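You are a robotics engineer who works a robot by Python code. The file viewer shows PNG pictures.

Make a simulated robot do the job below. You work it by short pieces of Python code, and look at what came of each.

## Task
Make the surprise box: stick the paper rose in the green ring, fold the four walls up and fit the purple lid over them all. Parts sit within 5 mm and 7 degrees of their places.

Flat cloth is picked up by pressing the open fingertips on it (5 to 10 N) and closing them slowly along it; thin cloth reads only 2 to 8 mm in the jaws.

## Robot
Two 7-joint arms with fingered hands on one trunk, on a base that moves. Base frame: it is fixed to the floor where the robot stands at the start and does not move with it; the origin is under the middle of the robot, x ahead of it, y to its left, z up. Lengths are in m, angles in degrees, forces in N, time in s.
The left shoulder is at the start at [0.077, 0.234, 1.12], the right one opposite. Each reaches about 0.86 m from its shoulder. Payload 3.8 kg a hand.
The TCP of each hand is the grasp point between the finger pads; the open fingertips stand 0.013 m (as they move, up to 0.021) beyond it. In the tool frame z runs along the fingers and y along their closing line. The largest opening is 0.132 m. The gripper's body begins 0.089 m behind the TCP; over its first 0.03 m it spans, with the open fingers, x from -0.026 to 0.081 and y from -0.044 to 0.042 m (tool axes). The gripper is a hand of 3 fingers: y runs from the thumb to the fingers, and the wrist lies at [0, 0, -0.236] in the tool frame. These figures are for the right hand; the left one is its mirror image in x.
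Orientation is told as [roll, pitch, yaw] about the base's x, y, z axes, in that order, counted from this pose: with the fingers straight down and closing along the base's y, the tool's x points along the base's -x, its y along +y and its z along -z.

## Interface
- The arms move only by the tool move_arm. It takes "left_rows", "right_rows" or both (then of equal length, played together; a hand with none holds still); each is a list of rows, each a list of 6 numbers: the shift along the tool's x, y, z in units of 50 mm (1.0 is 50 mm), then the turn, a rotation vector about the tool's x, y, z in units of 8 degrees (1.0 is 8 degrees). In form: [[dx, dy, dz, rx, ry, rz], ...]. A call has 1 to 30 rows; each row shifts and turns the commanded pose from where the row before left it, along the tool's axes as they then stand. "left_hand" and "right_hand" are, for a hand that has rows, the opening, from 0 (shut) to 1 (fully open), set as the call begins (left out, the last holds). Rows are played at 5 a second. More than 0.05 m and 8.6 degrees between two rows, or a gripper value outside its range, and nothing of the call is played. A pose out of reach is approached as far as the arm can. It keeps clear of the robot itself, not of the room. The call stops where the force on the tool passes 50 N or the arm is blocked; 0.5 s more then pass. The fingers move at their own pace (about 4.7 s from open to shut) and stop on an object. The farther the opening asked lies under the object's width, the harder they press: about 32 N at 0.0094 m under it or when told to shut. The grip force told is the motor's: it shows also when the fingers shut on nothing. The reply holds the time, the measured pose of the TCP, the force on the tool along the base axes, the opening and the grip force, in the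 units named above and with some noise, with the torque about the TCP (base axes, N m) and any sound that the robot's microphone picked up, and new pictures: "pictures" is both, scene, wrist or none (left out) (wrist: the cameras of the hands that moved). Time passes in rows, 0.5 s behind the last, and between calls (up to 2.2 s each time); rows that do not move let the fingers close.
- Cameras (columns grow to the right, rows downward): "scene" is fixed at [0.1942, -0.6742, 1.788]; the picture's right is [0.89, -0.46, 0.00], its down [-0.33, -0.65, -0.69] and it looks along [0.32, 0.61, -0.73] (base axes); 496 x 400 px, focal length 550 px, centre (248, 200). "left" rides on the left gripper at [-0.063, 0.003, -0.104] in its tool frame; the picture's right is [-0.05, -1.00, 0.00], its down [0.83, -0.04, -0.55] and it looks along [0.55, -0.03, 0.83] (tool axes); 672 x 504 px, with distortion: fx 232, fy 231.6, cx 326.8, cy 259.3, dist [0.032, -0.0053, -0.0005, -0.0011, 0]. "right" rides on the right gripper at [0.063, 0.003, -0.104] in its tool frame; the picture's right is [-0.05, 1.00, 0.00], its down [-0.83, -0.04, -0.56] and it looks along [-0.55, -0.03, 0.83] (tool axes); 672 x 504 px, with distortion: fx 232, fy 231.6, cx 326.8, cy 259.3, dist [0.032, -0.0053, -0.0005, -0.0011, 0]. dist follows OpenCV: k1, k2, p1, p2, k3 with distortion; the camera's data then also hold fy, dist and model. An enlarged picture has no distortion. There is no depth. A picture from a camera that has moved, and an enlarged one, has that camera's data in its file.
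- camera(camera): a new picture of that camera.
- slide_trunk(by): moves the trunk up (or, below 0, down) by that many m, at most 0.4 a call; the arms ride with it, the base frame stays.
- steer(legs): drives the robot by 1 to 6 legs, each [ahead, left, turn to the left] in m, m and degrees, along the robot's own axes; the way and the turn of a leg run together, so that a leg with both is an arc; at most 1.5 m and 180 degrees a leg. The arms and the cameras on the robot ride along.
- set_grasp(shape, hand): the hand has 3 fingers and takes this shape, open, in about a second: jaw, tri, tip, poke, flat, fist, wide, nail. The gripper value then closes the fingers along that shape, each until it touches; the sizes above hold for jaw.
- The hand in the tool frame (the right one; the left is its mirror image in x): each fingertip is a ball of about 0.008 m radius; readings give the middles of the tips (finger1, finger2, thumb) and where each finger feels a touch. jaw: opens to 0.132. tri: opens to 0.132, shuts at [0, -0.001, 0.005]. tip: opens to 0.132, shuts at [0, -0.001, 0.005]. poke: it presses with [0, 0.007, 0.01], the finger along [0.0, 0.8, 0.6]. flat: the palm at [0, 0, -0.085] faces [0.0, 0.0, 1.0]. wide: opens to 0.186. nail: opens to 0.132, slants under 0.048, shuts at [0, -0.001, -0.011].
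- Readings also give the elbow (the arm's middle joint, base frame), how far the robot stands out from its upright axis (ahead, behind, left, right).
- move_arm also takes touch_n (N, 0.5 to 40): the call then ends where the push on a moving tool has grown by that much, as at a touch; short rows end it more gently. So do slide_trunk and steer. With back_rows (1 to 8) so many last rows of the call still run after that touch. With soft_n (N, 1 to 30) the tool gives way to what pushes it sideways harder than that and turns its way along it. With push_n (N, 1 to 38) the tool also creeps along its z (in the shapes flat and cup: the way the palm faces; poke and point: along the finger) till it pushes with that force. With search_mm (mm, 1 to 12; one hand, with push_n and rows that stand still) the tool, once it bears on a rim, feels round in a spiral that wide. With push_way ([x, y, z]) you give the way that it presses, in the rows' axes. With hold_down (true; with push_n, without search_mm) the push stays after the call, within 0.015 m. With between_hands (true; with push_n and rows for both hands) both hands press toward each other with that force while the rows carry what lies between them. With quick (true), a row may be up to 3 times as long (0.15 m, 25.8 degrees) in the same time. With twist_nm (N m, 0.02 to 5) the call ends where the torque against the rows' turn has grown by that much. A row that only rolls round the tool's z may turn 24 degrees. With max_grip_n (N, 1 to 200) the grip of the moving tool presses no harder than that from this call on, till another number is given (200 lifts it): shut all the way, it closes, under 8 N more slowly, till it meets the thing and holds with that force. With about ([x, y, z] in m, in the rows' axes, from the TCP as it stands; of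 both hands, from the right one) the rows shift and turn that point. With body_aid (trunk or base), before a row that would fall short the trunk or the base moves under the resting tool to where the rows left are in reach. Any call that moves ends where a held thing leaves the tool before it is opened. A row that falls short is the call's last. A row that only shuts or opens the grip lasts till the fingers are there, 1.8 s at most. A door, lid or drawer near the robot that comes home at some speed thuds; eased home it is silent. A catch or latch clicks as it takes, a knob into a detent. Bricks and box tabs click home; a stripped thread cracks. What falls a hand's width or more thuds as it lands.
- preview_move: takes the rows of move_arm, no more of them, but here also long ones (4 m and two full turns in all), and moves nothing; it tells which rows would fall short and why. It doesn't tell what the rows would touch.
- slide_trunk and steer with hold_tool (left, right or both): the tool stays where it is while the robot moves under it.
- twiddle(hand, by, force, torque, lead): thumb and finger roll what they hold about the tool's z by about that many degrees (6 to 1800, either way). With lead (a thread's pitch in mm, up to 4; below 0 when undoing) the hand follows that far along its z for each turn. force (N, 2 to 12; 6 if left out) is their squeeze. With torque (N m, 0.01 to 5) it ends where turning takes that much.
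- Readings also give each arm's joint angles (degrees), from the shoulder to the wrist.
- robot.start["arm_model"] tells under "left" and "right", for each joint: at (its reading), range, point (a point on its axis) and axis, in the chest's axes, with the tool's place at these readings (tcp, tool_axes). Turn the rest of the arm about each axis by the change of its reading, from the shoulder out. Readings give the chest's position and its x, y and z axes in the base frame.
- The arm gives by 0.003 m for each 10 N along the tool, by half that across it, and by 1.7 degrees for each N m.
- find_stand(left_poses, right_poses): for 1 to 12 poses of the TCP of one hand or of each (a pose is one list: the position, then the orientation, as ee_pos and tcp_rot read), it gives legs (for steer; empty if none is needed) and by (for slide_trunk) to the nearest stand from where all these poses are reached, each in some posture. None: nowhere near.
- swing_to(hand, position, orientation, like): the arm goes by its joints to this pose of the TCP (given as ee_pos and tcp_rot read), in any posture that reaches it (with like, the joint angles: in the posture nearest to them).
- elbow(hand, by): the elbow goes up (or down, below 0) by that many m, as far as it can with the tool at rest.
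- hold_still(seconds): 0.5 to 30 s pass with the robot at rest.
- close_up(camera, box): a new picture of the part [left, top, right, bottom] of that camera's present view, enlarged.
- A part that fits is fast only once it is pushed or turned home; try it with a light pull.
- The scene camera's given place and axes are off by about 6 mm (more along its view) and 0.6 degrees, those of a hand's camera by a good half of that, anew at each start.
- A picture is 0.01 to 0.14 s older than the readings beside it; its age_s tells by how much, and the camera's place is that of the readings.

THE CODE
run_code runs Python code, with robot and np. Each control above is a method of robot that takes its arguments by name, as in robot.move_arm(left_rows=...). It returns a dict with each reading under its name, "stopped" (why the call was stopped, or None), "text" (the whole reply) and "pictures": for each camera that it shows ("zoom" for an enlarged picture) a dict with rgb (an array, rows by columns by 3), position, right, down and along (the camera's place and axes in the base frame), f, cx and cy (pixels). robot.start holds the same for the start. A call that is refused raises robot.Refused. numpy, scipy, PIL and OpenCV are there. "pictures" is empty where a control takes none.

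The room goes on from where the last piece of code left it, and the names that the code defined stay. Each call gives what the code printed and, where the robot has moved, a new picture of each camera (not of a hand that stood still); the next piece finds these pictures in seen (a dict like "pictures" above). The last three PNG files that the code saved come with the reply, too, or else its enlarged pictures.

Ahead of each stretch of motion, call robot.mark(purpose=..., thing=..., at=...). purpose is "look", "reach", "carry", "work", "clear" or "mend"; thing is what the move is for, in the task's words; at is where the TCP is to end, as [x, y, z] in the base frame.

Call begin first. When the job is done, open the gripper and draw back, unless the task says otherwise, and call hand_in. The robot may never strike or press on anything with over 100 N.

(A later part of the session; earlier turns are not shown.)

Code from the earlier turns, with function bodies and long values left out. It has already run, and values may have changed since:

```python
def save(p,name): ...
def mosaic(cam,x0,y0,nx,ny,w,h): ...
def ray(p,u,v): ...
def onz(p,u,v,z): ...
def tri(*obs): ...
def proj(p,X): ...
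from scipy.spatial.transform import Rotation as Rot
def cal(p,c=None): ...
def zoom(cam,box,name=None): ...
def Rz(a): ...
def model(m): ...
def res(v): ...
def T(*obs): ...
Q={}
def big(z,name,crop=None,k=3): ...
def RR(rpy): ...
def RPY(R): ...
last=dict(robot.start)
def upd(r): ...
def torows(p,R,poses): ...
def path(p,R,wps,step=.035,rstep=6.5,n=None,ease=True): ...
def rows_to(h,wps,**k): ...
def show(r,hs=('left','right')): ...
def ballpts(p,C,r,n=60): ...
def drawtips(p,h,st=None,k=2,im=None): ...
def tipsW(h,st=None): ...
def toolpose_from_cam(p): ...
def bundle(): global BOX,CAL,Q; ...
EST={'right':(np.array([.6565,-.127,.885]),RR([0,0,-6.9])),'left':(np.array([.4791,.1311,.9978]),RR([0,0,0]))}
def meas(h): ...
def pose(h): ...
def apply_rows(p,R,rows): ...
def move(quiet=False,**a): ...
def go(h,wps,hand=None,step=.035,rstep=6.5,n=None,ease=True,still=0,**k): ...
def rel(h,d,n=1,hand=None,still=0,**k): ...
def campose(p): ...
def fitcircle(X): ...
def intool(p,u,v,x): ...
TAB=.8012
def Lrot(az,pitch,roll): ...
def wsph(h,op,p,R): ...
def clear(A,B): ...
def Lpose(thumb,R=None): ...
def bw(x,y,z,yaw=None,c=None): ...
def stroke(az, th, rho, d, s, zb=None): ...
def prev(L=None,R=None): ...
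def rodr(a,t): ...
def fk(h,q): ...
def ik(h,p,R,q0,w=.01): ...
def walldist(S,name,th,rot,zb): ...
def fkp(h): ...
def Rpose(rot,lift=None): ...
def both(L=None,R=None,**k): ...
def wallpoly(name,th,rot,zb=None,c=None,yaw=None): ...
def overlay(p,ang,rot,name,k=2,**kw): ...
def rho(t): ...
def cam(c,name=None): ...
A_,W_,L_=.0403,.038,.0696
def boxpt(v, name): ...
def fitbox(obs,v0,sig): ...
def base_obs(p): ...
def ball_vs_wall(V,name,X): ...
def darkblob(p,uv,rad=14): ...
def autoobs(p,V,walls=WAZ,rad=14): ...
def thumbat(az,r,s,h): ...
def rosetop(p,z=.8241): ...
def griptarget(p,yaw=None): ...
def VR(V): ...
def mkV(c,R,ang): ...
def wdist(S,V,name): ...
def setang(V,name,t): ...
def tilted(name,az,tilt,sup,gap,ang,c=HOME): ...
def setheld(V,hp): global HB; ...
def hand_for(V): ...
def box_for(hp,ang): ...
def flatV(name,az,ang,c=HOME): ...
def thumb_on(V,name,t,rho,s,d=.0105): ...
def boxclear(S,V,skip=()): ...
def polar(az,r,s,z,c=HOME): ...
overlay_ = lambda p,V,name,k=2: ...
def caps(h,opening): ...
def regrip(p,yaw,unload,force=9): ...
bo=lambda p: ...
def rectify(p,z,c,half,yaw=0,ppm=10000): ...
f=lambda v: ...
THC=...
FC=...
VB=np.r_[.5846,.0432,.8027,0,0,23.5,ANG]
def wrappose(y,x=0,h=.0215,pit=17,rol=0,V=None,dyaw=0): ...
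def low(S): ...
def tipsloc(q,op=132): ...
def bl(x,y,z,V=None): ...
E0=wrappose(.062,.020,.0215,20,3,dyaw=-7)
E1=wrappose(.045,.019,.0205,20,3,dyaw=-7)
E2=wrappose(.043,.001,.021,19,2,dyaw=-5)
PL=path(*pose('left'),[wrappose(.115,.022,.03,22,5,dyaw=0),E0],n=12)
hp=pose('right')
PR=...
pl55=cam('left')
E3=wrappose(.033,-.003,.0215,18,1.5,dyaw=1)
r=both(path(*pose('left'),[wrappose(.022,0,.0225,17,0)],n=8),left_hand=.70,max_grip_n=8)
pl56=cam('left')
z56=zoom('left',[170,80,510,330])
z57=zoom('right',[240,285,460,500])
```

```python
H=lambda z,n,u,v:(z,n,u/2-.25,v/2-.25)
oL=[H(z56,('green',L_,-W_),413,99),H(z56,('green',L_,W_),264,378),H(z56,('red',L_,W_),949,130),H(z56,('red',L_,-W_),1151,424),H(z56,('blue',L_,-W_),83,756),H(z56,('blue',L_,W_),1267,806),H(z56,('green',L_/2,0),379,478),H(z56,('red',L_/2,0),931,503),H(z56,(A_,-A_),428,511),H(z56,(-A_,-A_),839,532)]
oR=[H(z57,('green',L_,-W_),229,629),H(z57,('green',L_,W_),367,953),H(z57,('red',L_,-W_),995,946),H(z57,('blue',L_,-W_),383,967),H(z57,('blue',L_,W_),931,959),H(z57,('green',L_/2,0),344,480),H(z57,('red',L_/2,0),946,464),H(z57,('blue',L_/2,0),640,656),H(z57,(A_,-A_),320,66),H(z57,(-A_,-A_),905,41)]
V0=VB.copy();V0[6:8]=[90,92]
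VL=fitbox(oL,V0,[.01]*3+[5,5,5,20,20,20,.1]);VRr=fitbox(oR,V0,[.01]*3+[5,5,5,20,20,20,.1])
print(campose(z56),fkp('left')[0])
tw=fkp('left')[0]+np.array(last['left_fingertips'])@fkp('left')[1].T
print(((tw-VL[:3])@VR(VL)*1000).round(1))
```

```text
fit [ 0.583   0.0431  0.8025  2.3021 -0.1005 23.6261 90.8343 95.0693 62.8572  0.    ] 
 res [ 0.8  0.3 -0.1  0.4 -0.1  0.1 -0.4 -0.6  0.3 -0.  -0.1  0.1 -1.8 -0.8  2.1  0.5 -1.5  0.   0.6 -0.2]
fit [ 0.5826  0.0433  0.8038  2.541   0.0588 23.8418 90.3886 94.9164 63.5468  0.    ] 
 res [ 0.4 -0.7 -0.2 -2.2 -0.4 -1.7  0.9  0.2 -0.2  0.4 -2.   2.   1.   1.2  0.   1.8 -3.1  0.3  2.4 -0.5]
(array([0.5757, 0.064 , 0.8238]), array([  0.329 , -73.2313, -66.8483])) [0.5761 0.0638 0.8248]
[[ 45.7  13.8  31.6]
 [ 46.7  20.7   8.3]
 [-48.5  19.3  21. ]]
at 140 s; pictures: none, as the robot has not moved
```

```python
OPS=[18,26,37,55,78,132]
THC[4]=[(-50,3.8),(-50,-21.5),(-57.4,-53.9)];FC[4]=[(44.5,5.2),(53,-18.9),(54.5,-52.6)]
VB=np.r_[.5828,.0432,.8027,0,0,23.7,90.6,95,63.5,0];VT=VB.copy();VT[2]=.8043;VT[3]=2.4
EST['right']=(np.array([.6158,-.0298,.8122]),RR([0,0,113.5]))
for y in (-.064,-.062,-.06):
  for dy in (0,-6):
    q=(bl(0,y,.8166),RR([0,0,113.7+dy]));S=wsph('right',39,*q)
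    print(y,dy,[(round(1000*float(wdist(S,VT,w).min()),1),(S[wdist(S,VT,w).argmin(),2]-.8027).round(3)) for w in ('red','green')],round(1000*clear(S,wsph('left',78,*wrappose(-.014,.002,.025)))))
print((EST['left'][0]-VB[:3])@Rz(VB[5]))
for y in (-.006,-.01,-.014,-.018):
    q=wrappose(y,.0018,.025);S=wsph('left',78,*q);Vx=VB.copy();Vx[8]=90
    print(y,[round(1000*float(wdist(S[[i for i in range(54) if i%18>=6]],Vx,w).min()),1) for w in ('red','green')],[round(1000*float(wdist(S[i:i+18],Vx,'blue').min()),1) for i in (0,18,36)])
q=(bl(0,-.062,.8166),RR([0,0,108]))
print(prev([pose('left'),wrappose(.005,.002,.024),wrappose(-.014,.002,.025),wrappose(-.02,.002,.025)],[q]*4))
```

```text
-0.064 0 [(-0.4, np.float64(0.073)), (12.8, np.float64(0.046))] 17
-0.064 -6 [(-4.8, np.float64(0.073)), (17.1, np.float64(0.039))] 14
-0.062 0 [(-2.3, np.float64(0.073)), (10.9, np.float64(0.046))] 15
-0.062 -6 [(-6.5, np.float64(0.073)), (15.1, np.float64(0.039))] 12
-0.06 0 [(-4.1, np.float64(0.073)), (8.9, np.float64(0.046))] 14
-0.06 -6 [(-8.0, np.float64(0.073)), (13.1, np.float64(0.039))] 10
[0.0017 0.0213 0.021 ]
-0.006 [-4.3, 4.5] [3.5, 6.4, 3.2]
-0.01 [-4.3, 3.8] [1.4, 4.9, 1.7]
-0.014 [-4.3, 2.4] [-0.4, 2.8, -0.5]
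-0.018 [-4.3, 0.1] [-2.5, 1.5, -2.8]
['every row is in reach']
at 140 s; pictures: scene
```

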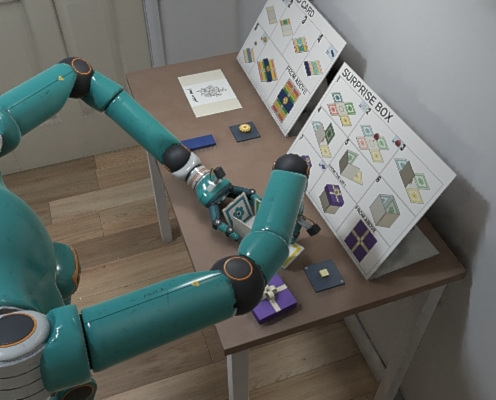

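```python
robot.mark(purpose='work',thing='box (steady it)',at=[float(x) for x in bl(0,-.064,.8166)])
hp=pose('right');Rq=RR([0,0,113.7])
r=both(R=[(hp[0]+[0,0,.004],hp[1]),(hp[0]+[0,0,.008],hp[1]),(bl(0,-.072,.8215),Rq),(bl(0,-.065,.8205),Rq),(bl(0,-.0635,.817),Rq),(bl(0,-.0635,.8122),Rq)])
robot.mark(purpose='work',thing='blue wall',at=[float(x) for x in wrappose(-.014,.0017,.0245)[0]])
r=both(path(*pose('left'),[wrappose(.002,.0017,.0238)],n=5,ease=False),touch_n=5)
pl57=cam('left');p57=cam('right','a.png')
```

```text
t 141.8 stopped: None
   right_ee_pos: [0.6083, -0.015, 0.8155]
   right_tcp_rot: [-0.1, -0.2, 113.3]
   right_wrist_force: [-1.1, -0.5, 8.7]
   right_moment: [-0.07, 0.2, 0.02]
   right_width: 0.0406
   right_gripper_force: 0.0
   right_fingertips: [[0.0119, 0.0271, 0.0046], [-0.0115, 0.0282, 0.0052], [0.0002, -0.0291, 0.0046]]
   right_touch: [[0.0136, 0.0266, 0.0146], [-0.0105, 0.027, 0.0138], -]
   right_joint angles: [103.6, 25.3, -71.4, 54.3, 83.3, -86.5, -152.7]
   right joints allow a turn about the tool's z of: [330.0, -20.0]
   cmd right [ 0.6083 -0.0149  0.8122] [  0.    0.  113.7]
   fk right [ 0.608  -0.0149  0.8157] [ -0.1  -0.3 113.3]
t 143.5 stopped: None
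   left_ee_pos: [0.5835, 0.0442, 0.8247]
   left_tcp_rot: [0.1, -73.3, -66.2]
   left_wrist_force: [0.3, 0.7, 0.2]
   left_moment: [0.01, -0.03, 0.01]
   left_width: 0.0761
   left_gripper_force: 0.9
   left_fingertips: [[-0.0121, 0.0437, 0.0047], [0.0122, 0.0447, 0.0048], [-0.0005, -0.0505, 0.0035]]
   left_touch: [-, [0.012, 0.0379, 0.0047], [-0.0001, -0.0432, 0.0038]]
   left_joint angles: [89.4, 61.9, -96.2, 93.0, -132.1, -20.1, -61.4]
   left joints allow a turn about the tool's z of: [130.0, -250.0]
   cmd left [0.5836 0.0457 0.825 ] [ -0.  -73.  -66.3]
   fk left [0.5833 0.0471 0.8246] [  0.1 -73.2 -66.2]
at 144 s; pictures: scene, right, left, a.png
```

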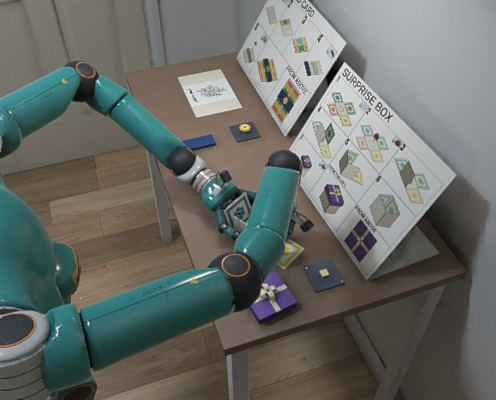

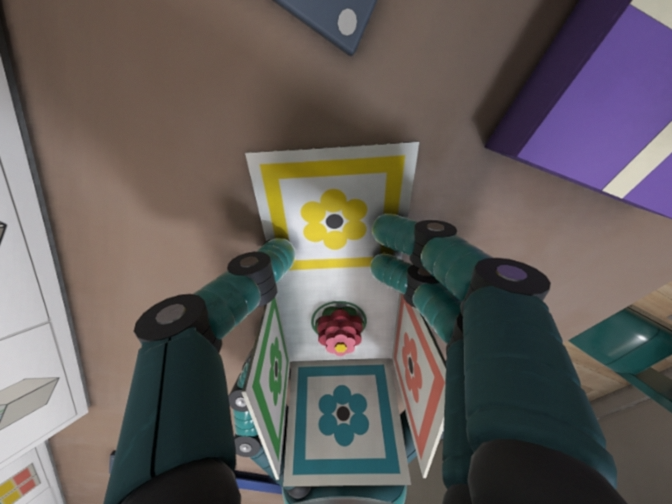

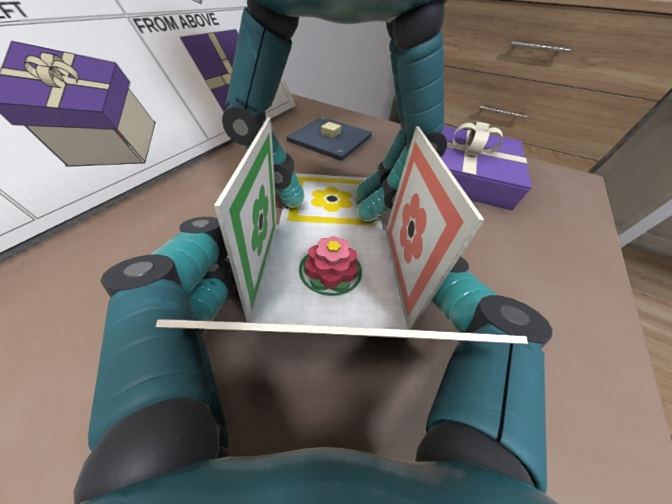

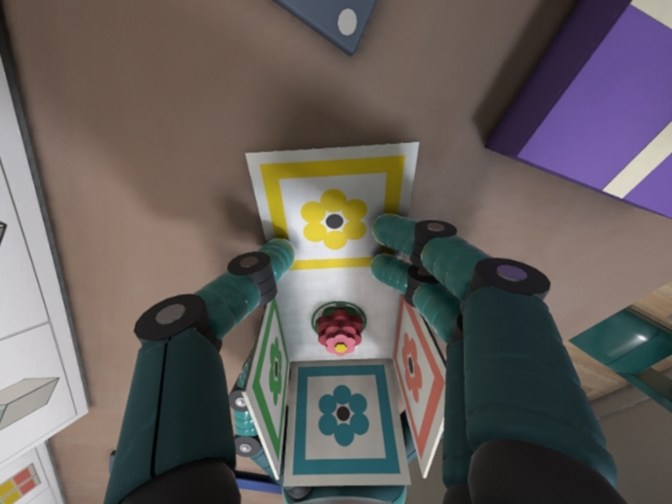

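```python
oL=[(pl57,('green',L_,-W_),271,117),(pl57,('green',L_,W_),221,204),(pl57,('red',L_,W_),416,127),(pl57,('red',L_,-W_),478,218),(pl57,('blue',L_,-W_),158,320),(pl57,('blue',L_,W_),526,337),(pl57,('green',L_/2,0),261,220),(pl57,('red',L_/2,0),411,229)]
oR=[(p57,('green',L_,-W_),249,391),(p57,('green',L_,W_),280,478),(p57,('red',L_,-W_),422,476),(p57,('blue',L_,-W_),283,487),(p57,('blue',L_,W_),410,484),(p57,('green',L_/2,0),276,370),(p57,('red',L_/2,0),411,367),(p57,('blue',L_/2,0),343.5,413.5),(p57,(A_,A_),288,362),(p57,(-A_,A_),394,359)]
VL=fitbox(oL,setang(VT,'blue',75),[.01]*3+[5,5,5,20,20,20,.1]);VRr=fitbox(oR,setang(VT,'blue',75),[.01]*3+[5,5,5,20,20,20,.1])
tw=fkp('left')[0]+np.array(last['left_fingertips'])@fkp('left')[1].T
print(((tw-VL[:3])@VR(VL)*1000).round(1))
zoom('scene',[200,165,280,245],'c.png');
```

```text
fit [ 0.5838  0.0417  0.803   3.551  -0.2412 23.396  91.6959 94.8796 64.5476  0.    ] 
 res [ 0.2  0.7  0.2 -0.1 -1.  -0.5  0.3  0.3  0.2 -0.4 -0.1  0.5 -1.6 -0.   0.9 -0.7]
fit [ 0.5825  0.0444  0.8031  3.7307 -0.2411 23.0437 91.6354 94.7122 66.0138  0.    ] 
 res [ 0.2  0.4 -0.3  0.1 -0.1  0.5  0.5 -0.7  0.5  0.7  0.3 -0.2  0.1 -1.5 -1.   0.8  1.5 -0.2 -3.3 -0.5]
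[[ 45.5  -0.5  31.7]
 [ 46.4   5.    8. ]
 [-48.7   2.5  21.1]]
at 144 s; pictures: c.png
```

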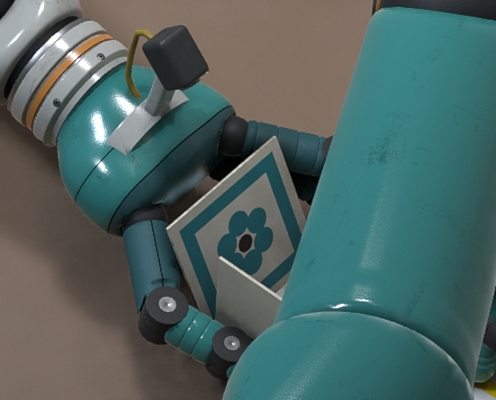

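```python
r=both(path(*pose('left'),[wrappose(-.016,.0017,.0245)],n=5,ease=False),touch_n=5)
pl58=cam('left');p58=cam('right','a.png');zoom('scene',[200,165,280,245],'c.png');
```

```text
t 144.9 stopped: None
   left_ee_pos: [0.592, 0.0296, 0.8273]
   left_tcp_rot: [0.2, -73.3, -66.3]
   left_wrist_force: [-0.4, 0.6, -0.4]
   left_moment: [0.03, 0.03, -0.03]
   left_width: 0.076
   left_gripper_force: 1.0
   left_fingertips: [[-0.0124, 0.0437, 0.0057], [0.012, 0.0436, 0.0046], [-0.0005, -0.0505, 0.0035]]
   left_touch: [[-0.0102, 0.0356, 0.0048], [0.0127, 0.0379, 0.0048], [0.0, -0.0424, 0.0043]]
   left_joint angles: [90.2, 59.3, -95.6, 91.2, -131.6, -18.9, -61.0]
   left joints allow a turn about the tool's z of: [130.0, -250.0]
   cmd left [0.5908 0.0292 0.8257] [ -0.  -73.  -66.3]
   fk left [0.5921 0.0298 0.8273] [  0.2 -73.3 -66.3]
at 145 s; pictures: scene, left, a.png, c.png
```

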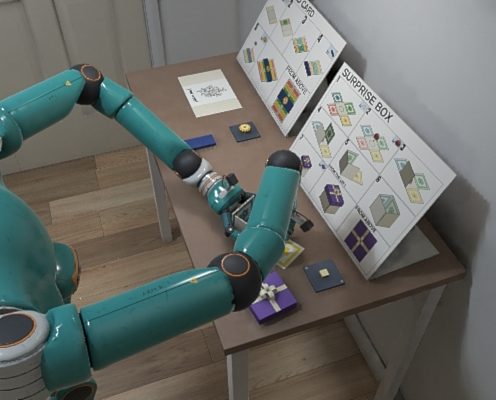

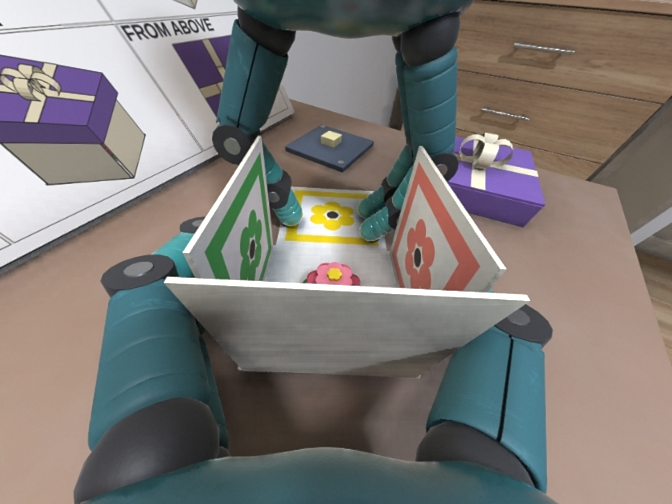

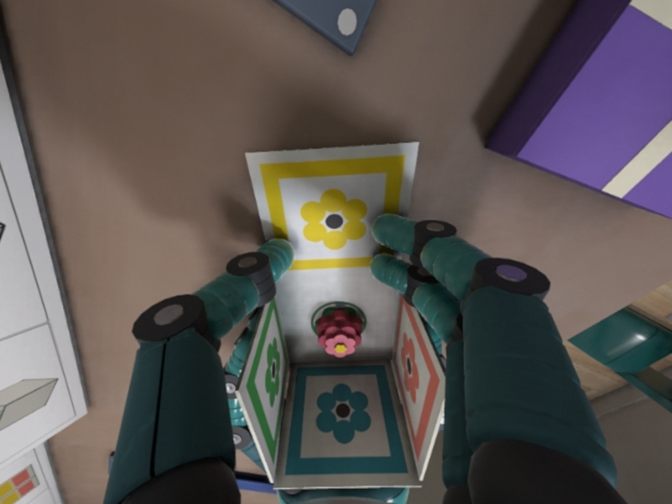

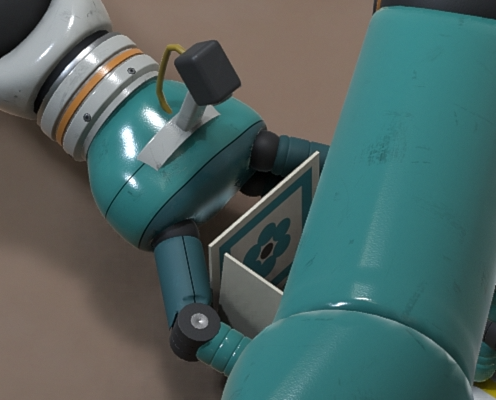

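```python
z58=zoom('left',[150,120,550,400]);big(z58,'a.png',k=2)
oL=[(pl58,('green',L_,-W_),261,137),(pl58,('green',L_,W_),190,252),(pl58,('red',L_,W_),419,146),(pl58,('red',L_,-W_),499,269),(pl58,('blue',L_,-W_),167,277),(pl58,('blue',L_,W_),527,295),(pl58,('green',L_/2,0),252,249),(pl58,('red',L_/2,0),417,259),(pl58,('blue',0,-W_,.0015),239,369),(pl58,('blue',0,W_,.0015),419,377)]
oR=[(p58,('green',L_,-W_),241,392),(p58,('green',L_,W_),275,481),(p58,('red',L_,-W_),419,478),(p58,('blue',L_,-W_),274,488),(p58,('blue',L_,W_),421,485),(p58,('green',L_/2,0),273,370),(p58,('red',L_/2,0),409.5,367),(p58,('blue',L_/2,0),343,411),(p58,(A_,A_),288,363),(p58,(-A_,A_),394,360)]
VL=fitbox(oL,setang(VT,'blue',85),[.01]*3+[5,5,5,20,20,20,.1]);VRr=fitbox(oR,setang(VT,'blue',85),[.01]*3+[5,5,5,20,20,20,.1])
tw=fkp('left')[0]+np.array(last['left_fingertips'])@fkp('left')[1].T
print(((tw-VL[:3])@VR(VL)*1000).round(1))
```

```text
fit [ 0.583   0.0413  0.8028  4.5254 -0.1601 23.2772 93.6707 93.0677 85.7033  0.    ] 
 res [ 0.8 -1.2 -0.   0.  -0.4 -0.1 -0.1 -0.9  0.4  0.1 -0.6  0.5 -1.3 -1.1  2.  -2.6  4.4  5.4 -4.1  4.9]
fit [ 0.5836  0.042   0.8041  4.1515 -0.0895 23.3557 93.5641 93.1806 85.4551  0.    ] 
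 res [-0.1 -0.3 -0.1  0.6 -0.2  1.3  0.5 -0.7 -0.3  0.2  0.6  0.8  0.3 -1.2 -0.2 -0.1  0.9 -0.2 -2.2 -0.9]
[[ 47.7 -19.9  36.4]
 [ 47.4 -13.7  12.8]
 [-46.6 -16.2  25.5]]
at 145 s; pictures: a.png
```

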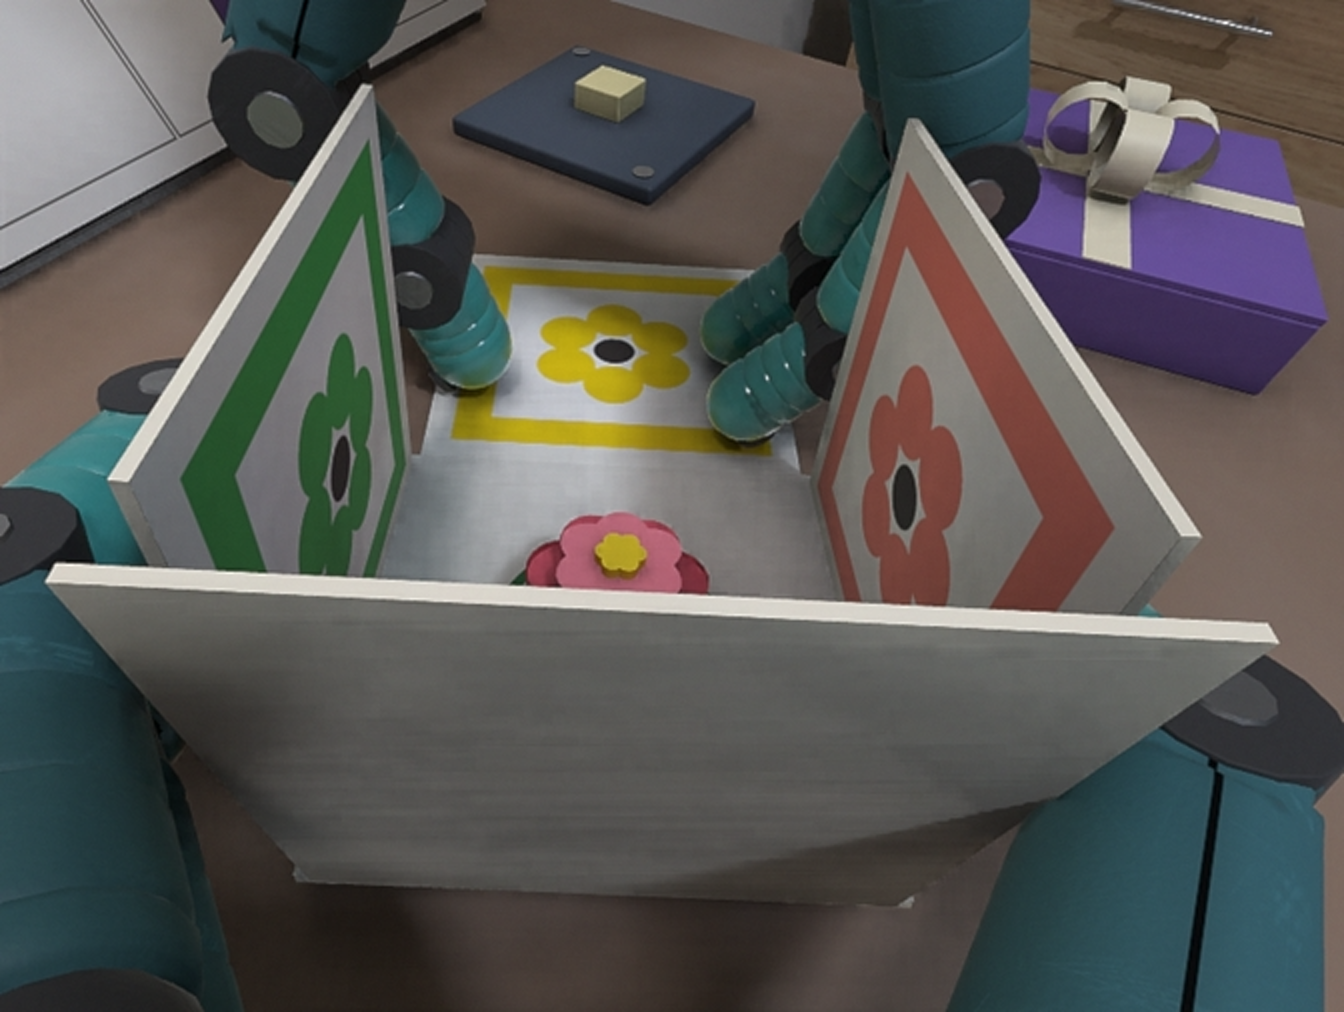

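```python
r=both(path(*pose('left'),[wrappose(-.0215,.0015,.0237)],n=3,ease=False),touch_n=5)
pl59=cam('left');p59=cam('right','b.png');z59=zoom('left',[150,120,550,400]);big(z59,'a.png',k=2)
```

```text
t 146.0 stopped: None
   left_ee_pos: [0.5937, 0.025, 0.8265]
   left_tcp_rot: [0.1, -73.3, -66.3]
   left_wrist_force: [0.6, 0.1, -0.5]
   left_moment: [-0.01, 0.01, -0.01]
   left_width: 0.076
   left_gripper_force: 0.2
   left_fingertips: [[-0.0125, 0.0427, 0.0048], [0.012, 0.0436, 0.0046], [-0.0005, -0.0505, 0.0035]]
   left_touch: [-, [0.0118, 0.0369, 0.0058], [-0.0012, -0.0433, 0.0043]]
   left_joint angles: [90.0, 58.5, -95.3, 90.7, -131.5, -18.6, -61.2]
   left joints allow a turn about the tool's z of: [130.0, -250.0]
   cmd left [0.5928 0.0241 0.8249] [ -0.  -73.  -66.3]
   fk left [0.5928 0.0251 0.8254] [  0.2 -73.3 -66.3]
at 146 s; pictures: scene, left, b.png, a.png
```

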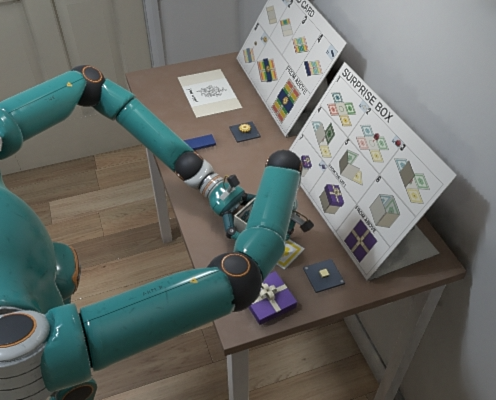

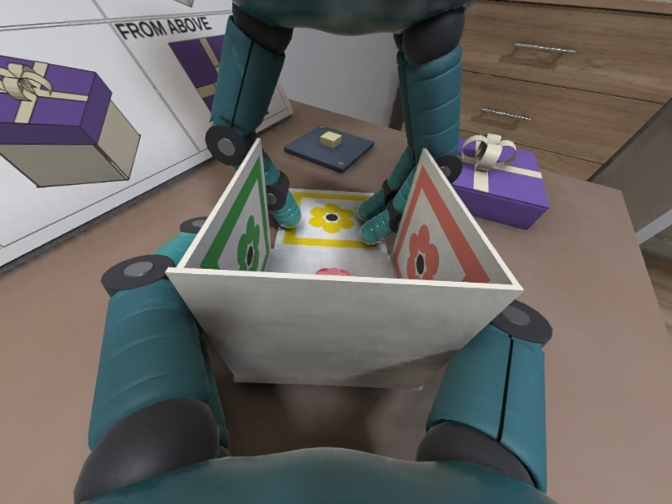

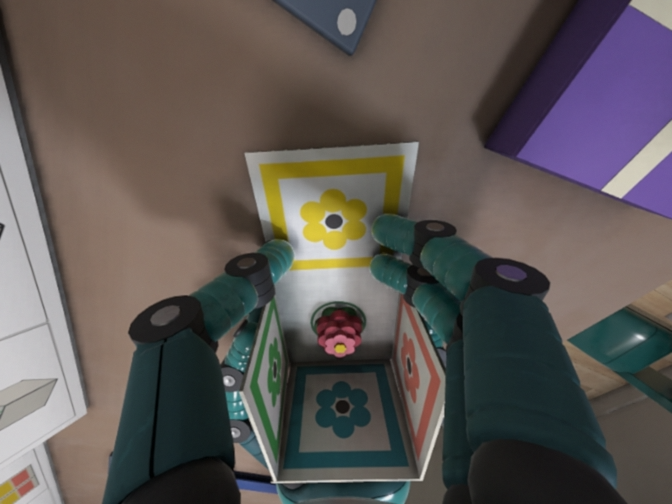

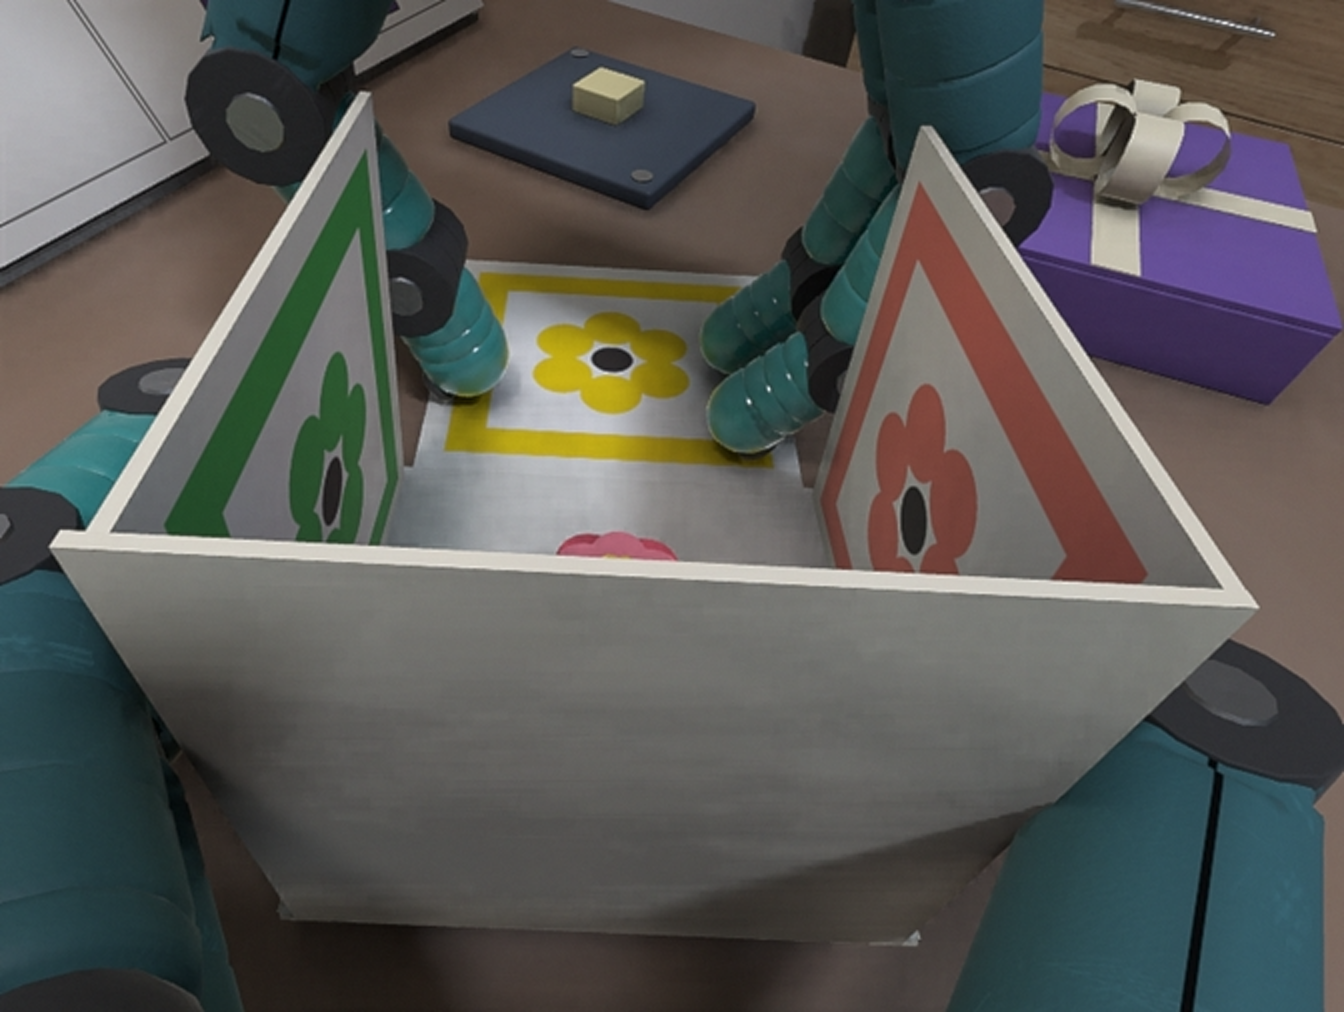

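```python
oL=[H(z59,('green',L_,-W_),372,94),H(z59,('red',L_,W_),920,126),H(z59,('blue',L_,-W_),59,528),H(z59,('blue',L_,-W_,.0014),50,547),H(z59,('blue',L_,W_,.0014),1259,606),H(z59,('green',L_/2,0),332,489),H(z59,('red',L_/2,0),914,520),H(z59,(A_,-A_),404,465),H(z59,(-A_,-A_),814,488),H(z59,('green',L_,W_),113,530),H(z59,('red',L_,-W_),1223,588)]
VL=fitbox(oL,setang(VL,'blue',92),[.01]*3+[5,5,5,20,20,20,.1])
print(campose(z59),fkp('left')[0],EST['left'][0])
LB=(VR(VL).T@(campose(z59)[0]*.5+fkp('left')[0]*.5-VL[:3]),VR(VL).T@fkp('left')[1]);print(LB[0])
def Lfor(V): return (V[:3]+VR(V)@LB[0],VR(V)@LB[1])
VU=VL.copy();VU[:6]=[.583,.0445,.8027+.036,0,0,23.4];VU[9]=2
LIDC=np.mean([Q[k] for k in ('far_left','far_right','near_left','near_right')],0);LIDYAW=1.75;print(LIDC)
def liddist(S):
    X=(S[:,:3]-[*LIDC[:2],TAB])@Rz(LIDYAW)
    d1=np.linalg.norm(np.maximum(abs(X)-[.0443,.0443,.0216],0),axis=1);d2=np.linalg.norm(np.maximum(abs(X)-[.019,.019,.042],0),axis=1)
    return (np.minimum(d1,d2)-S[:,3]).min()
RRy=Rot.from_rotvec(Rz(23.4)@[0,-np.radians(35),0]).as_matrix()@RR([0,0,113.4]);print(RRy[:,2])
F2=np.array([-.012,.036,.0053])
def Rtip(X): return (np.array(X)-RRy@F2,RRy)
def vb(V,x,y,z): p=V[:3]+Rz(V[5])@[x,y,0];p[2]=z;return p
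pre=Rtip(vb(VU,-.031,-.128,TAB+.016))
hp=pose('right')
PR=[(hp[0]+[0,0,.005],hp[1]),(hp[0]+[.0008,-.002,.011],hp[1])];PR+=path(*PR[-1],[(vb(VU,0,-.10,.838),Rot.from_rotvec(Rz(23.4)@[0,-np.radians(14),0]).as_matrix()@RR([0,0,113.4])),pre],step=.02)
print(len(PR),[round(1000*liddist(wsph('right',56,*q))) for q in PR],[low(wsph('right',56,*q)) for q in PR],[round(1000*boxclear(wsph('right',56,*q),VL,['yellow'])) for q in PR])
STK=[(-12,.064),(-4,.061),(5,.059),(16,.058),(29,.057),(43,.056),(57,.055),(70,.054),(81,.054),(88,.054),(91,.054)]
FR=[Rtip(boxpt(setang(VU,'yellow',t),('yellow',rh,-.031,.0092))) for t,rh in STK]
Sl=wsph('left',78,*Lfor(VU))
print([round(1000*float(wdist(wsph('right',56,*q),setang(VU,'yellow',max(t,2)),'yellow').min()),1) for q,(t,_) in zip(FR,STK)])
print('lid',[round(1000*liddist(wsph('right',56,*q))) for q in FR],'others',[round(1000*boxclear(wsph('right',56,*q),VU,['yellow'])) for q in FR],'hands',[round(1000*clear(wsph('right',56,*q),Sl)) for q in FR])
print(prev([pose('left')]*len(PR)+[Lfor(VU)]*len(FR),PR+FR))
```

```text
fit [ 0.5839  0.0409  0.8034  4.1156 -0.0532 23.3    93.0821 94.4589 91.7269  0.    ] 
 res [ 0.9 -0.2  0.1 -0.   0.8  0.6 -0.5 -0.8 -0.1  0.5 -1.7 -0.2  2.1 -0.5 -0.9  0.7  0.1  0.  -0.1  0.6 -0.4 -0.6]
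(array([0.5937, 0.0237, 0.8249]), array([  0.5543, -73.2241, -66.6883])) [0.5928 0.0251 0.8254] [0.5928 0.0241 0.8249]
[ 0.0021 -0.0172  0.023 ]
[ 0.5209 -0.1283  0.8227]
[ 0.5264  0.2278 -0.8192]
10 [31, 31, 27, 22, 19, 19, 14, 12, 12, 11] [np.float64(2.6), np.float64(8.6), np.float64(10.9), np.float64(13.6), np.float64(15.3), np.float64(14.3), np.float64(12.8), np.float64(11.1), np.float64(9.5), np.float64(8.3)] [0, 2, 9, 18, 30, 42, 53, 63, 70, 75]
[6.3, -1.0, -6.2, -6.0, -5.6, -4.9, -3.9, -2.8, -1.8, -1.2, -0.9]
lid [8, 14, 21, 31, 42, 51, 60, 68, 74, 78, 80] others [45, 49, 53, 51, 48, 40, 31, 21, 11, 5, 2] hands [63, 61, 60, 58, 55, 50, 44, 38, 33, 30, 29]
['every row is in reach']
at 146 s; pictures: scene
```

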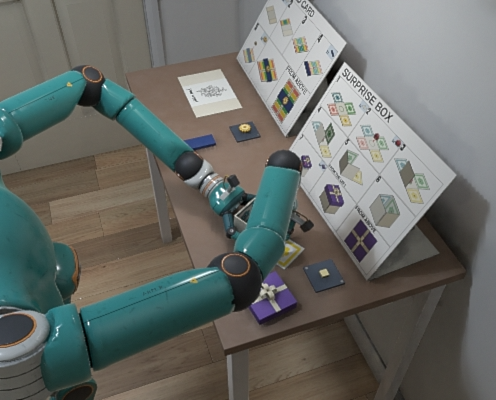

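```python
robot.mark(purpose='reach',thing='yellow wall',at=[float(x) for x in FR[0][0]])
r=both(R=PR,right_hand=.43)
print({k:v for k,v in r.items() if k.startswith('left_') and k[5:] in ('touch','width','gripper_force','fingertips')})
pl60=cam('left','a.png')
```

```text
t 148.5 stopped: None
   right_ee_pos: [0.6348, -0.0862, 0.8412]
   right_tcp_rot: [-35.2, -0.2, 113.0]
   right_wrist_force: [-0.4, 1.0, 0.3]
   right_moment: [0.05, -0.01, 0.01]
   right_width: 0.0571
   right_gripper_force: 0.1
   right_fingertips: [[0.0126, 0.0373, 0.0051], [-0.0113, 0.0372, 0.0048], [-0.0002, -0.0384, 0.0044]]
   right_joint angles: [91.4, 54.1, -69.8, 98.5, 55.6, -59.8, -130.5]
   right joints allow a turn about the tool's z of: [360.0, -100.0]
   cmd right [ 0.6344 -0.0858  0.8422] [-35.    0.  113.4]
   fk right [ 0.6347 -0.088   0.8417] [-35.2  -0.2 113. ]
{'left_width': 0.076, 'left_gripper_force': 0.5, 'left_fingertips': [[-0.0125, 0.0427, 0.0048], [0.012, 0.0436, 0.0046], [-0.0005, -0.0505, 0.0035]], 'left_touch': [[-0.0104, 0.0351, 0.0059], [0.0121, 0.0368, 0.0039], [0.0001, -0.043, 0.0039]]}
at 148 s; pictures: scene, right, a.png
```

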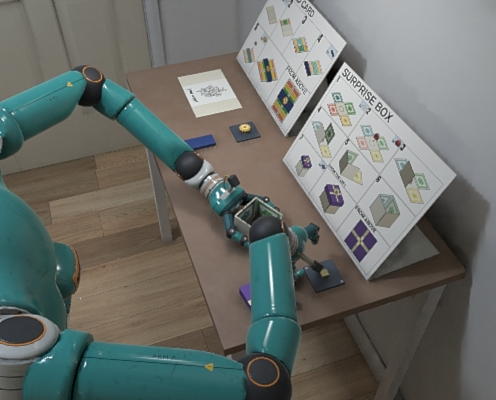

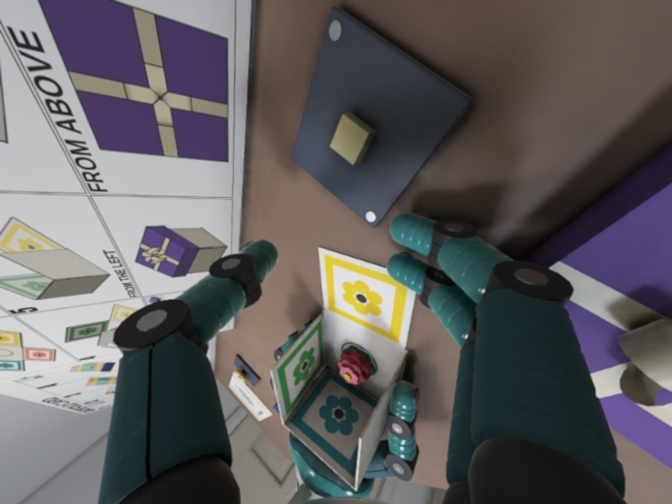

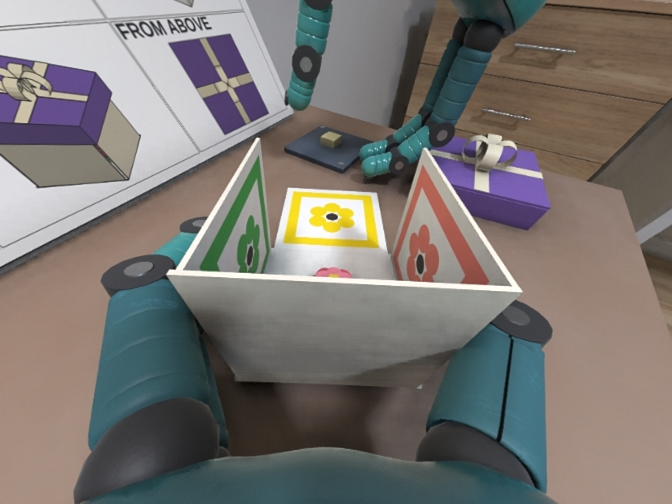

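```python
robot.mark(purpose='carry',thing='box (raise for the yellow wall)',at=[float(x) for x in Lfor(VU)[0]])
hp=pose('left')
r=both(path(*hp,[(hp[0]+[0,0,.008],None),Lfor(VU)],n=7))
pl61=cam('left');p61=cam('right','a.png')
V1=fitbox(autoobs(pl61,VU,['yellow','red','green']),VU,[.003]*3+[2,2,2,.5,.5,.5,5])
overlay_(p61,V1,'b.png');
```

```text
t 150.7 stopped: None
   left_ee_pos: [0.5927, 0.0294, 0.8624]
   left_tcp_rot: [-0.1, -77.2, -66.0]
   left_wrist_force: [0.0, 0.7, 0.0]
   left_moment: [0.03, -0.03, 0.04]
   left_width: 0.076
   left_gripper_force: 1.0
   left_fingertips: [[-0.0125, 0.0427, 0.0048], [0.012, 0.0436, 0.0046], [-0.0005, -0.0505, 0.0035]]
   left_touch: [[-0.0113, 0.0355, 0.0046], [0.0123, 0.0368, 0.005], [-0.0001, -0.0427, 0.0043]]
   left_joint angles: [90.1, 61.8, -92.6, 94.1, -130.4, -19.8, -61.6]
   left joints allow a turn about the tool's z of: [130.0, -250.0]
   cmd left [0.5918 0.0295 0.8617] [ -0.2 -77.4 -65.9]
   fk left [0.5931 0.0287 0.8623] [ -0.3 -77.2 -65.7]
fit [ 0.5849  0.0438  0.8376  0.009   0.1036 23.337  93.1358 94.4853 91.7269  2.7433] 
 res [-0.   0.   0.1 -0.  -0.1  0. ]
at 151 s; pictures: scene, left, a.png, b.png
```

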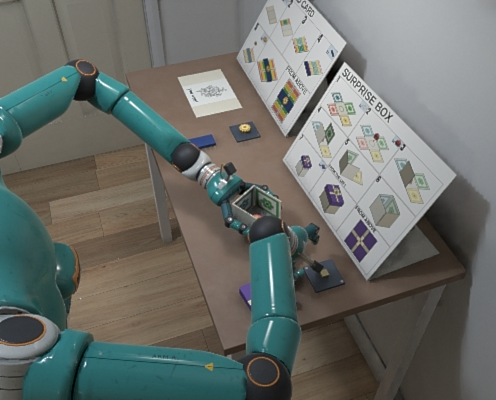

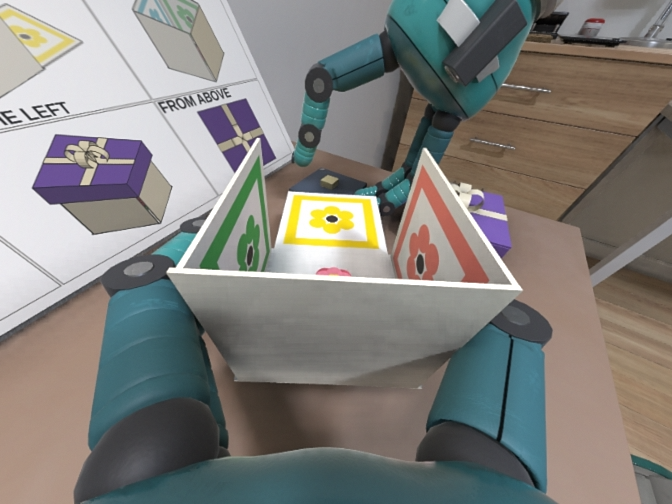

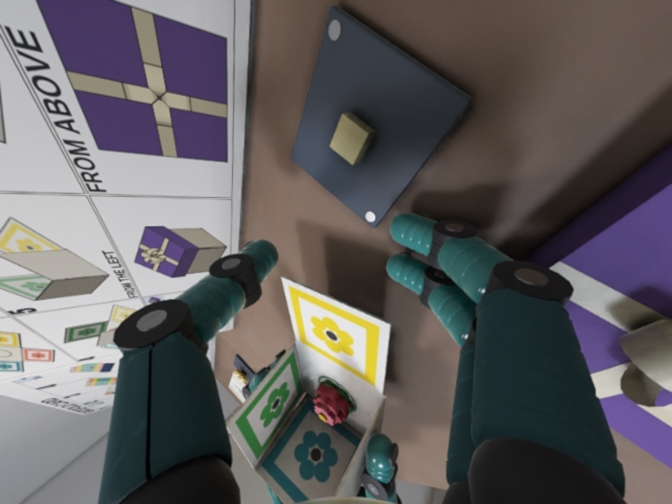

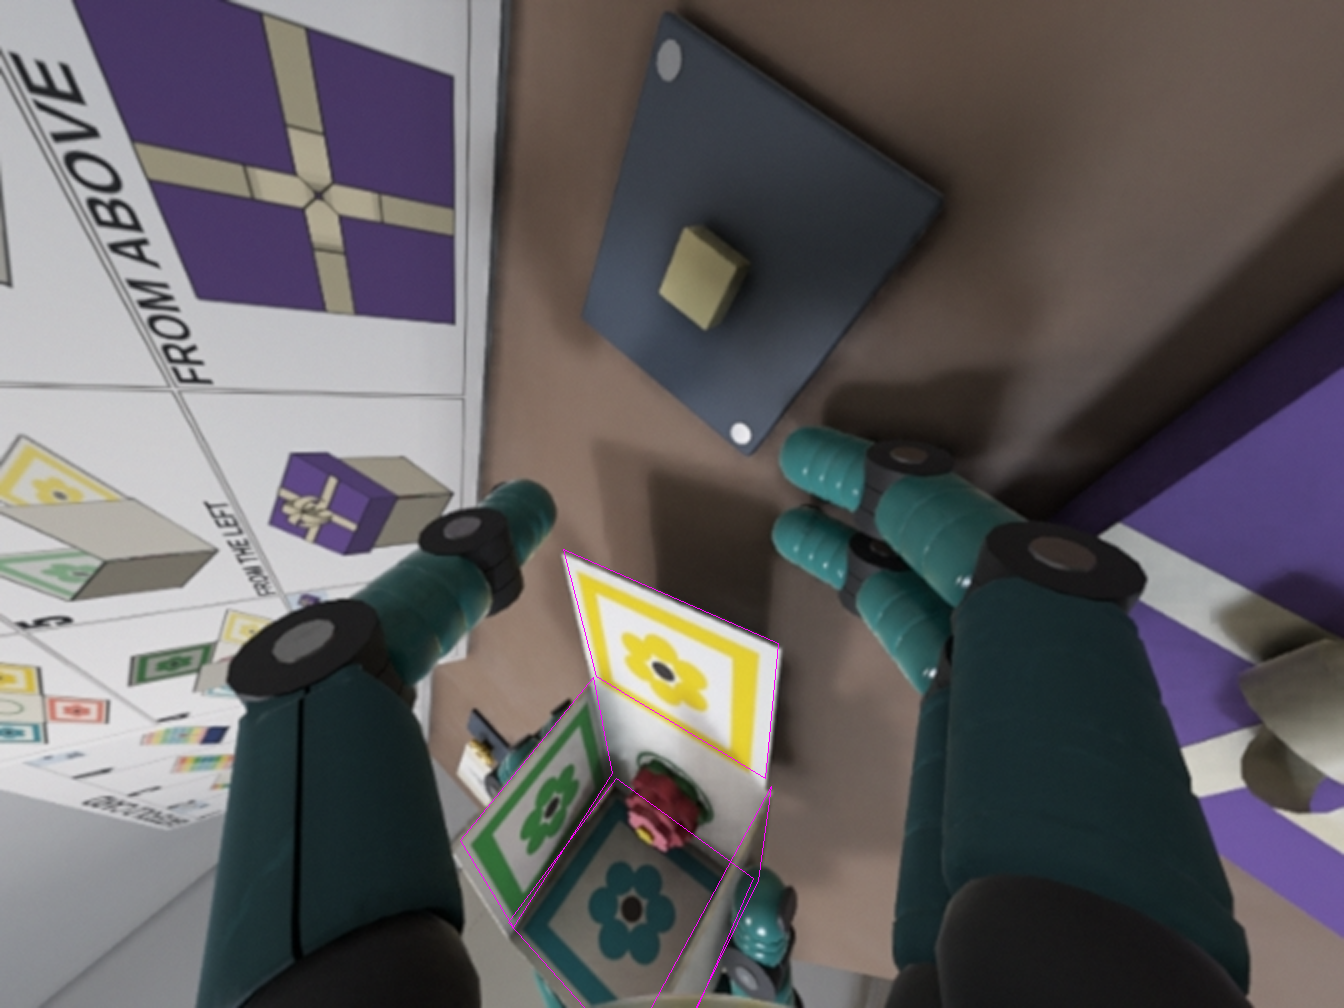

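```python
VU=V1.copy();VU[:3]=[.5845,.044,.838];VU[3:5]=0
F2=np.array([-.0118,.037,.005])
STK=[(-12,.064),(-4,.061),(5,.059),(16,.058),(29,.057),(41,.056),(48,.056)]
FR=[Rtip(boxpt(setang(VU,'yellow',t),('yellow',rh,-.030,.0092))) for t,rh in STK]
robot.mark(purpose='work',thing='yellow wall',at=[float(x) for x in Rtip(boxpt(setang(VU,'yellow',91),('yellow',.054,-.030,.0092)))[0]-[0,0,.035]])
r=both(R=path(*pose('right'),[FR[0]],n=3,ease=False)+FR[1:])
pl62=cam('left','a.png')
```

```text
t 153.0 stopped: None
   right_ee_pos: [0.623, -0.0466, 0.8979]
   right_tcp_rot: [-35.1, -0.2, 112.9]
   right_wrist_force: [0.4, 0.1, 0.3]
   right_moment: [0.03, 0.01, -0.04]
   right_width: 0.0571
   right_gripper_force: 0.1
   right_fingertips: [[0.0126, 0.0373, 0.0051], [-0.0113, 0.0372, 0.0048], [-0.0002, -0.0384, 0.0044]]
   right_touch: [-, [-0.0176, 0.0398, -0.0096], -]
   right_joint angles: [97.7, 50.9, -67.8, 100.4, 58.8, -67.6, -127.3]
   right joints allow a turn about the tool's z of: [360.0, -50.0]
   cmd right [ 0.6203 -0.0455  0.8988] [-35.    0.  113.4]
   fk right [ 0.6226 -0.0465  0.8972] [-35.1  -0.3 113.1]
at 153 s; pictures: scene, right, a.png
```

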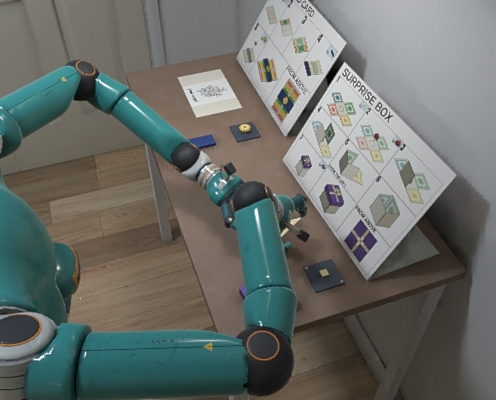

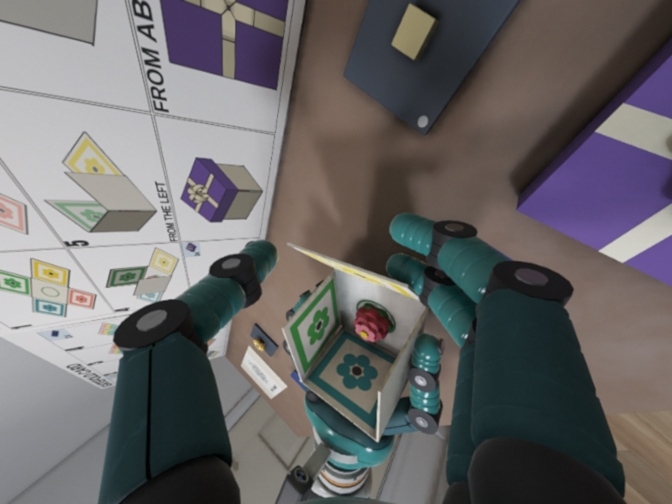

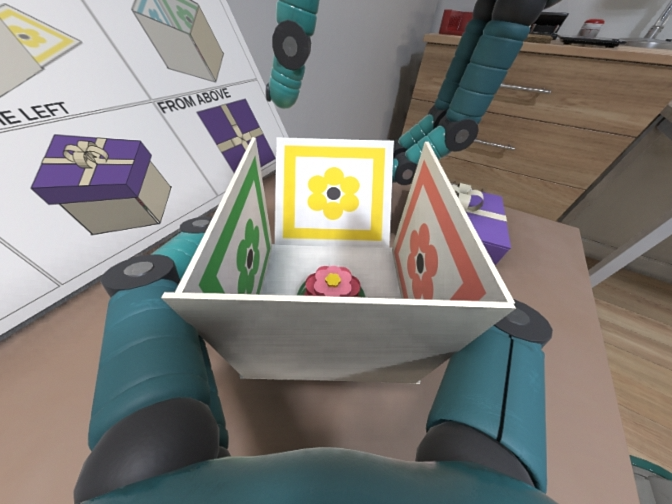

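```python
z62=zoom('left',[150,120,550,400]);big(z62,'a.png',k=2)
print({k:v for k,v in last.items() if k.startswith('left_') and k[5:] in ('touch','width','gripper_force','fingertips')},r.get('left_touch'))
oL=[(pl62,('green',L_,-W_),256,138),(pl62,('red',L_,W_),425,143),(pl62,('blue',L_,-W_,.0014),162,298),(pl62,('blue',L_,W_,.0014),514,308),(pl62,('green',L_/2,0),250,258),(pl62,('red',L_/2,0),418.5,261.5),(pl62,('yellow',L_/2,0),333.5,193),(pl62,('yellow',L_,W_),277,139),(pl62,('yellow',L_,-W_),393,141),(pl62,(A_,-A_),274,245),(pl62,(-A_,-A_),392,247)]
V2=fitbox(oL,setang(V1,'yellow',48),[.01]*3+[10,5,5,20,20,20,20]);print(V1)
```

```text
{'left_width': 0.076, 'left_gripper_force': 0.6, 'left_fingertips': [[-0.0125, 0.0427, 0.0048], [0.012, 0.0436, 0.0046], [-0.0005, -0.0505, 0.0035]], 'left_touch': [[-0.0105, 0.0359, 0.0053], [0.0116, 0.0364, 0.0042], [0.0003, -0.0428, 0.0041]]} [[-0.0105, 0.0359, 0.0053], [0.0116, 0.0364, 0.0042], [0.0003, -0.0428, 0.0041]]
fit [ 0.5848  0.0403  0.8376 -4.1276  2.2656 23.3308 92.1066 94.5304 90.6254 41.6054] 
 res [ 0.3  1.5 -1.  -1.3  0.3  0.1 -0.2  0.2 -0.9 -1.2  3.6  0.2  0.   1.1  0.4 -0.5 -0.   0.1 -2.3 -0.9  0.3  0.6]
[ 0.5849  0.0438  0.8376  0.009   0.1036 23.337  93.1358 94.4853 91.7269  2.7433]
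at 153 s; pictures: a.png
```

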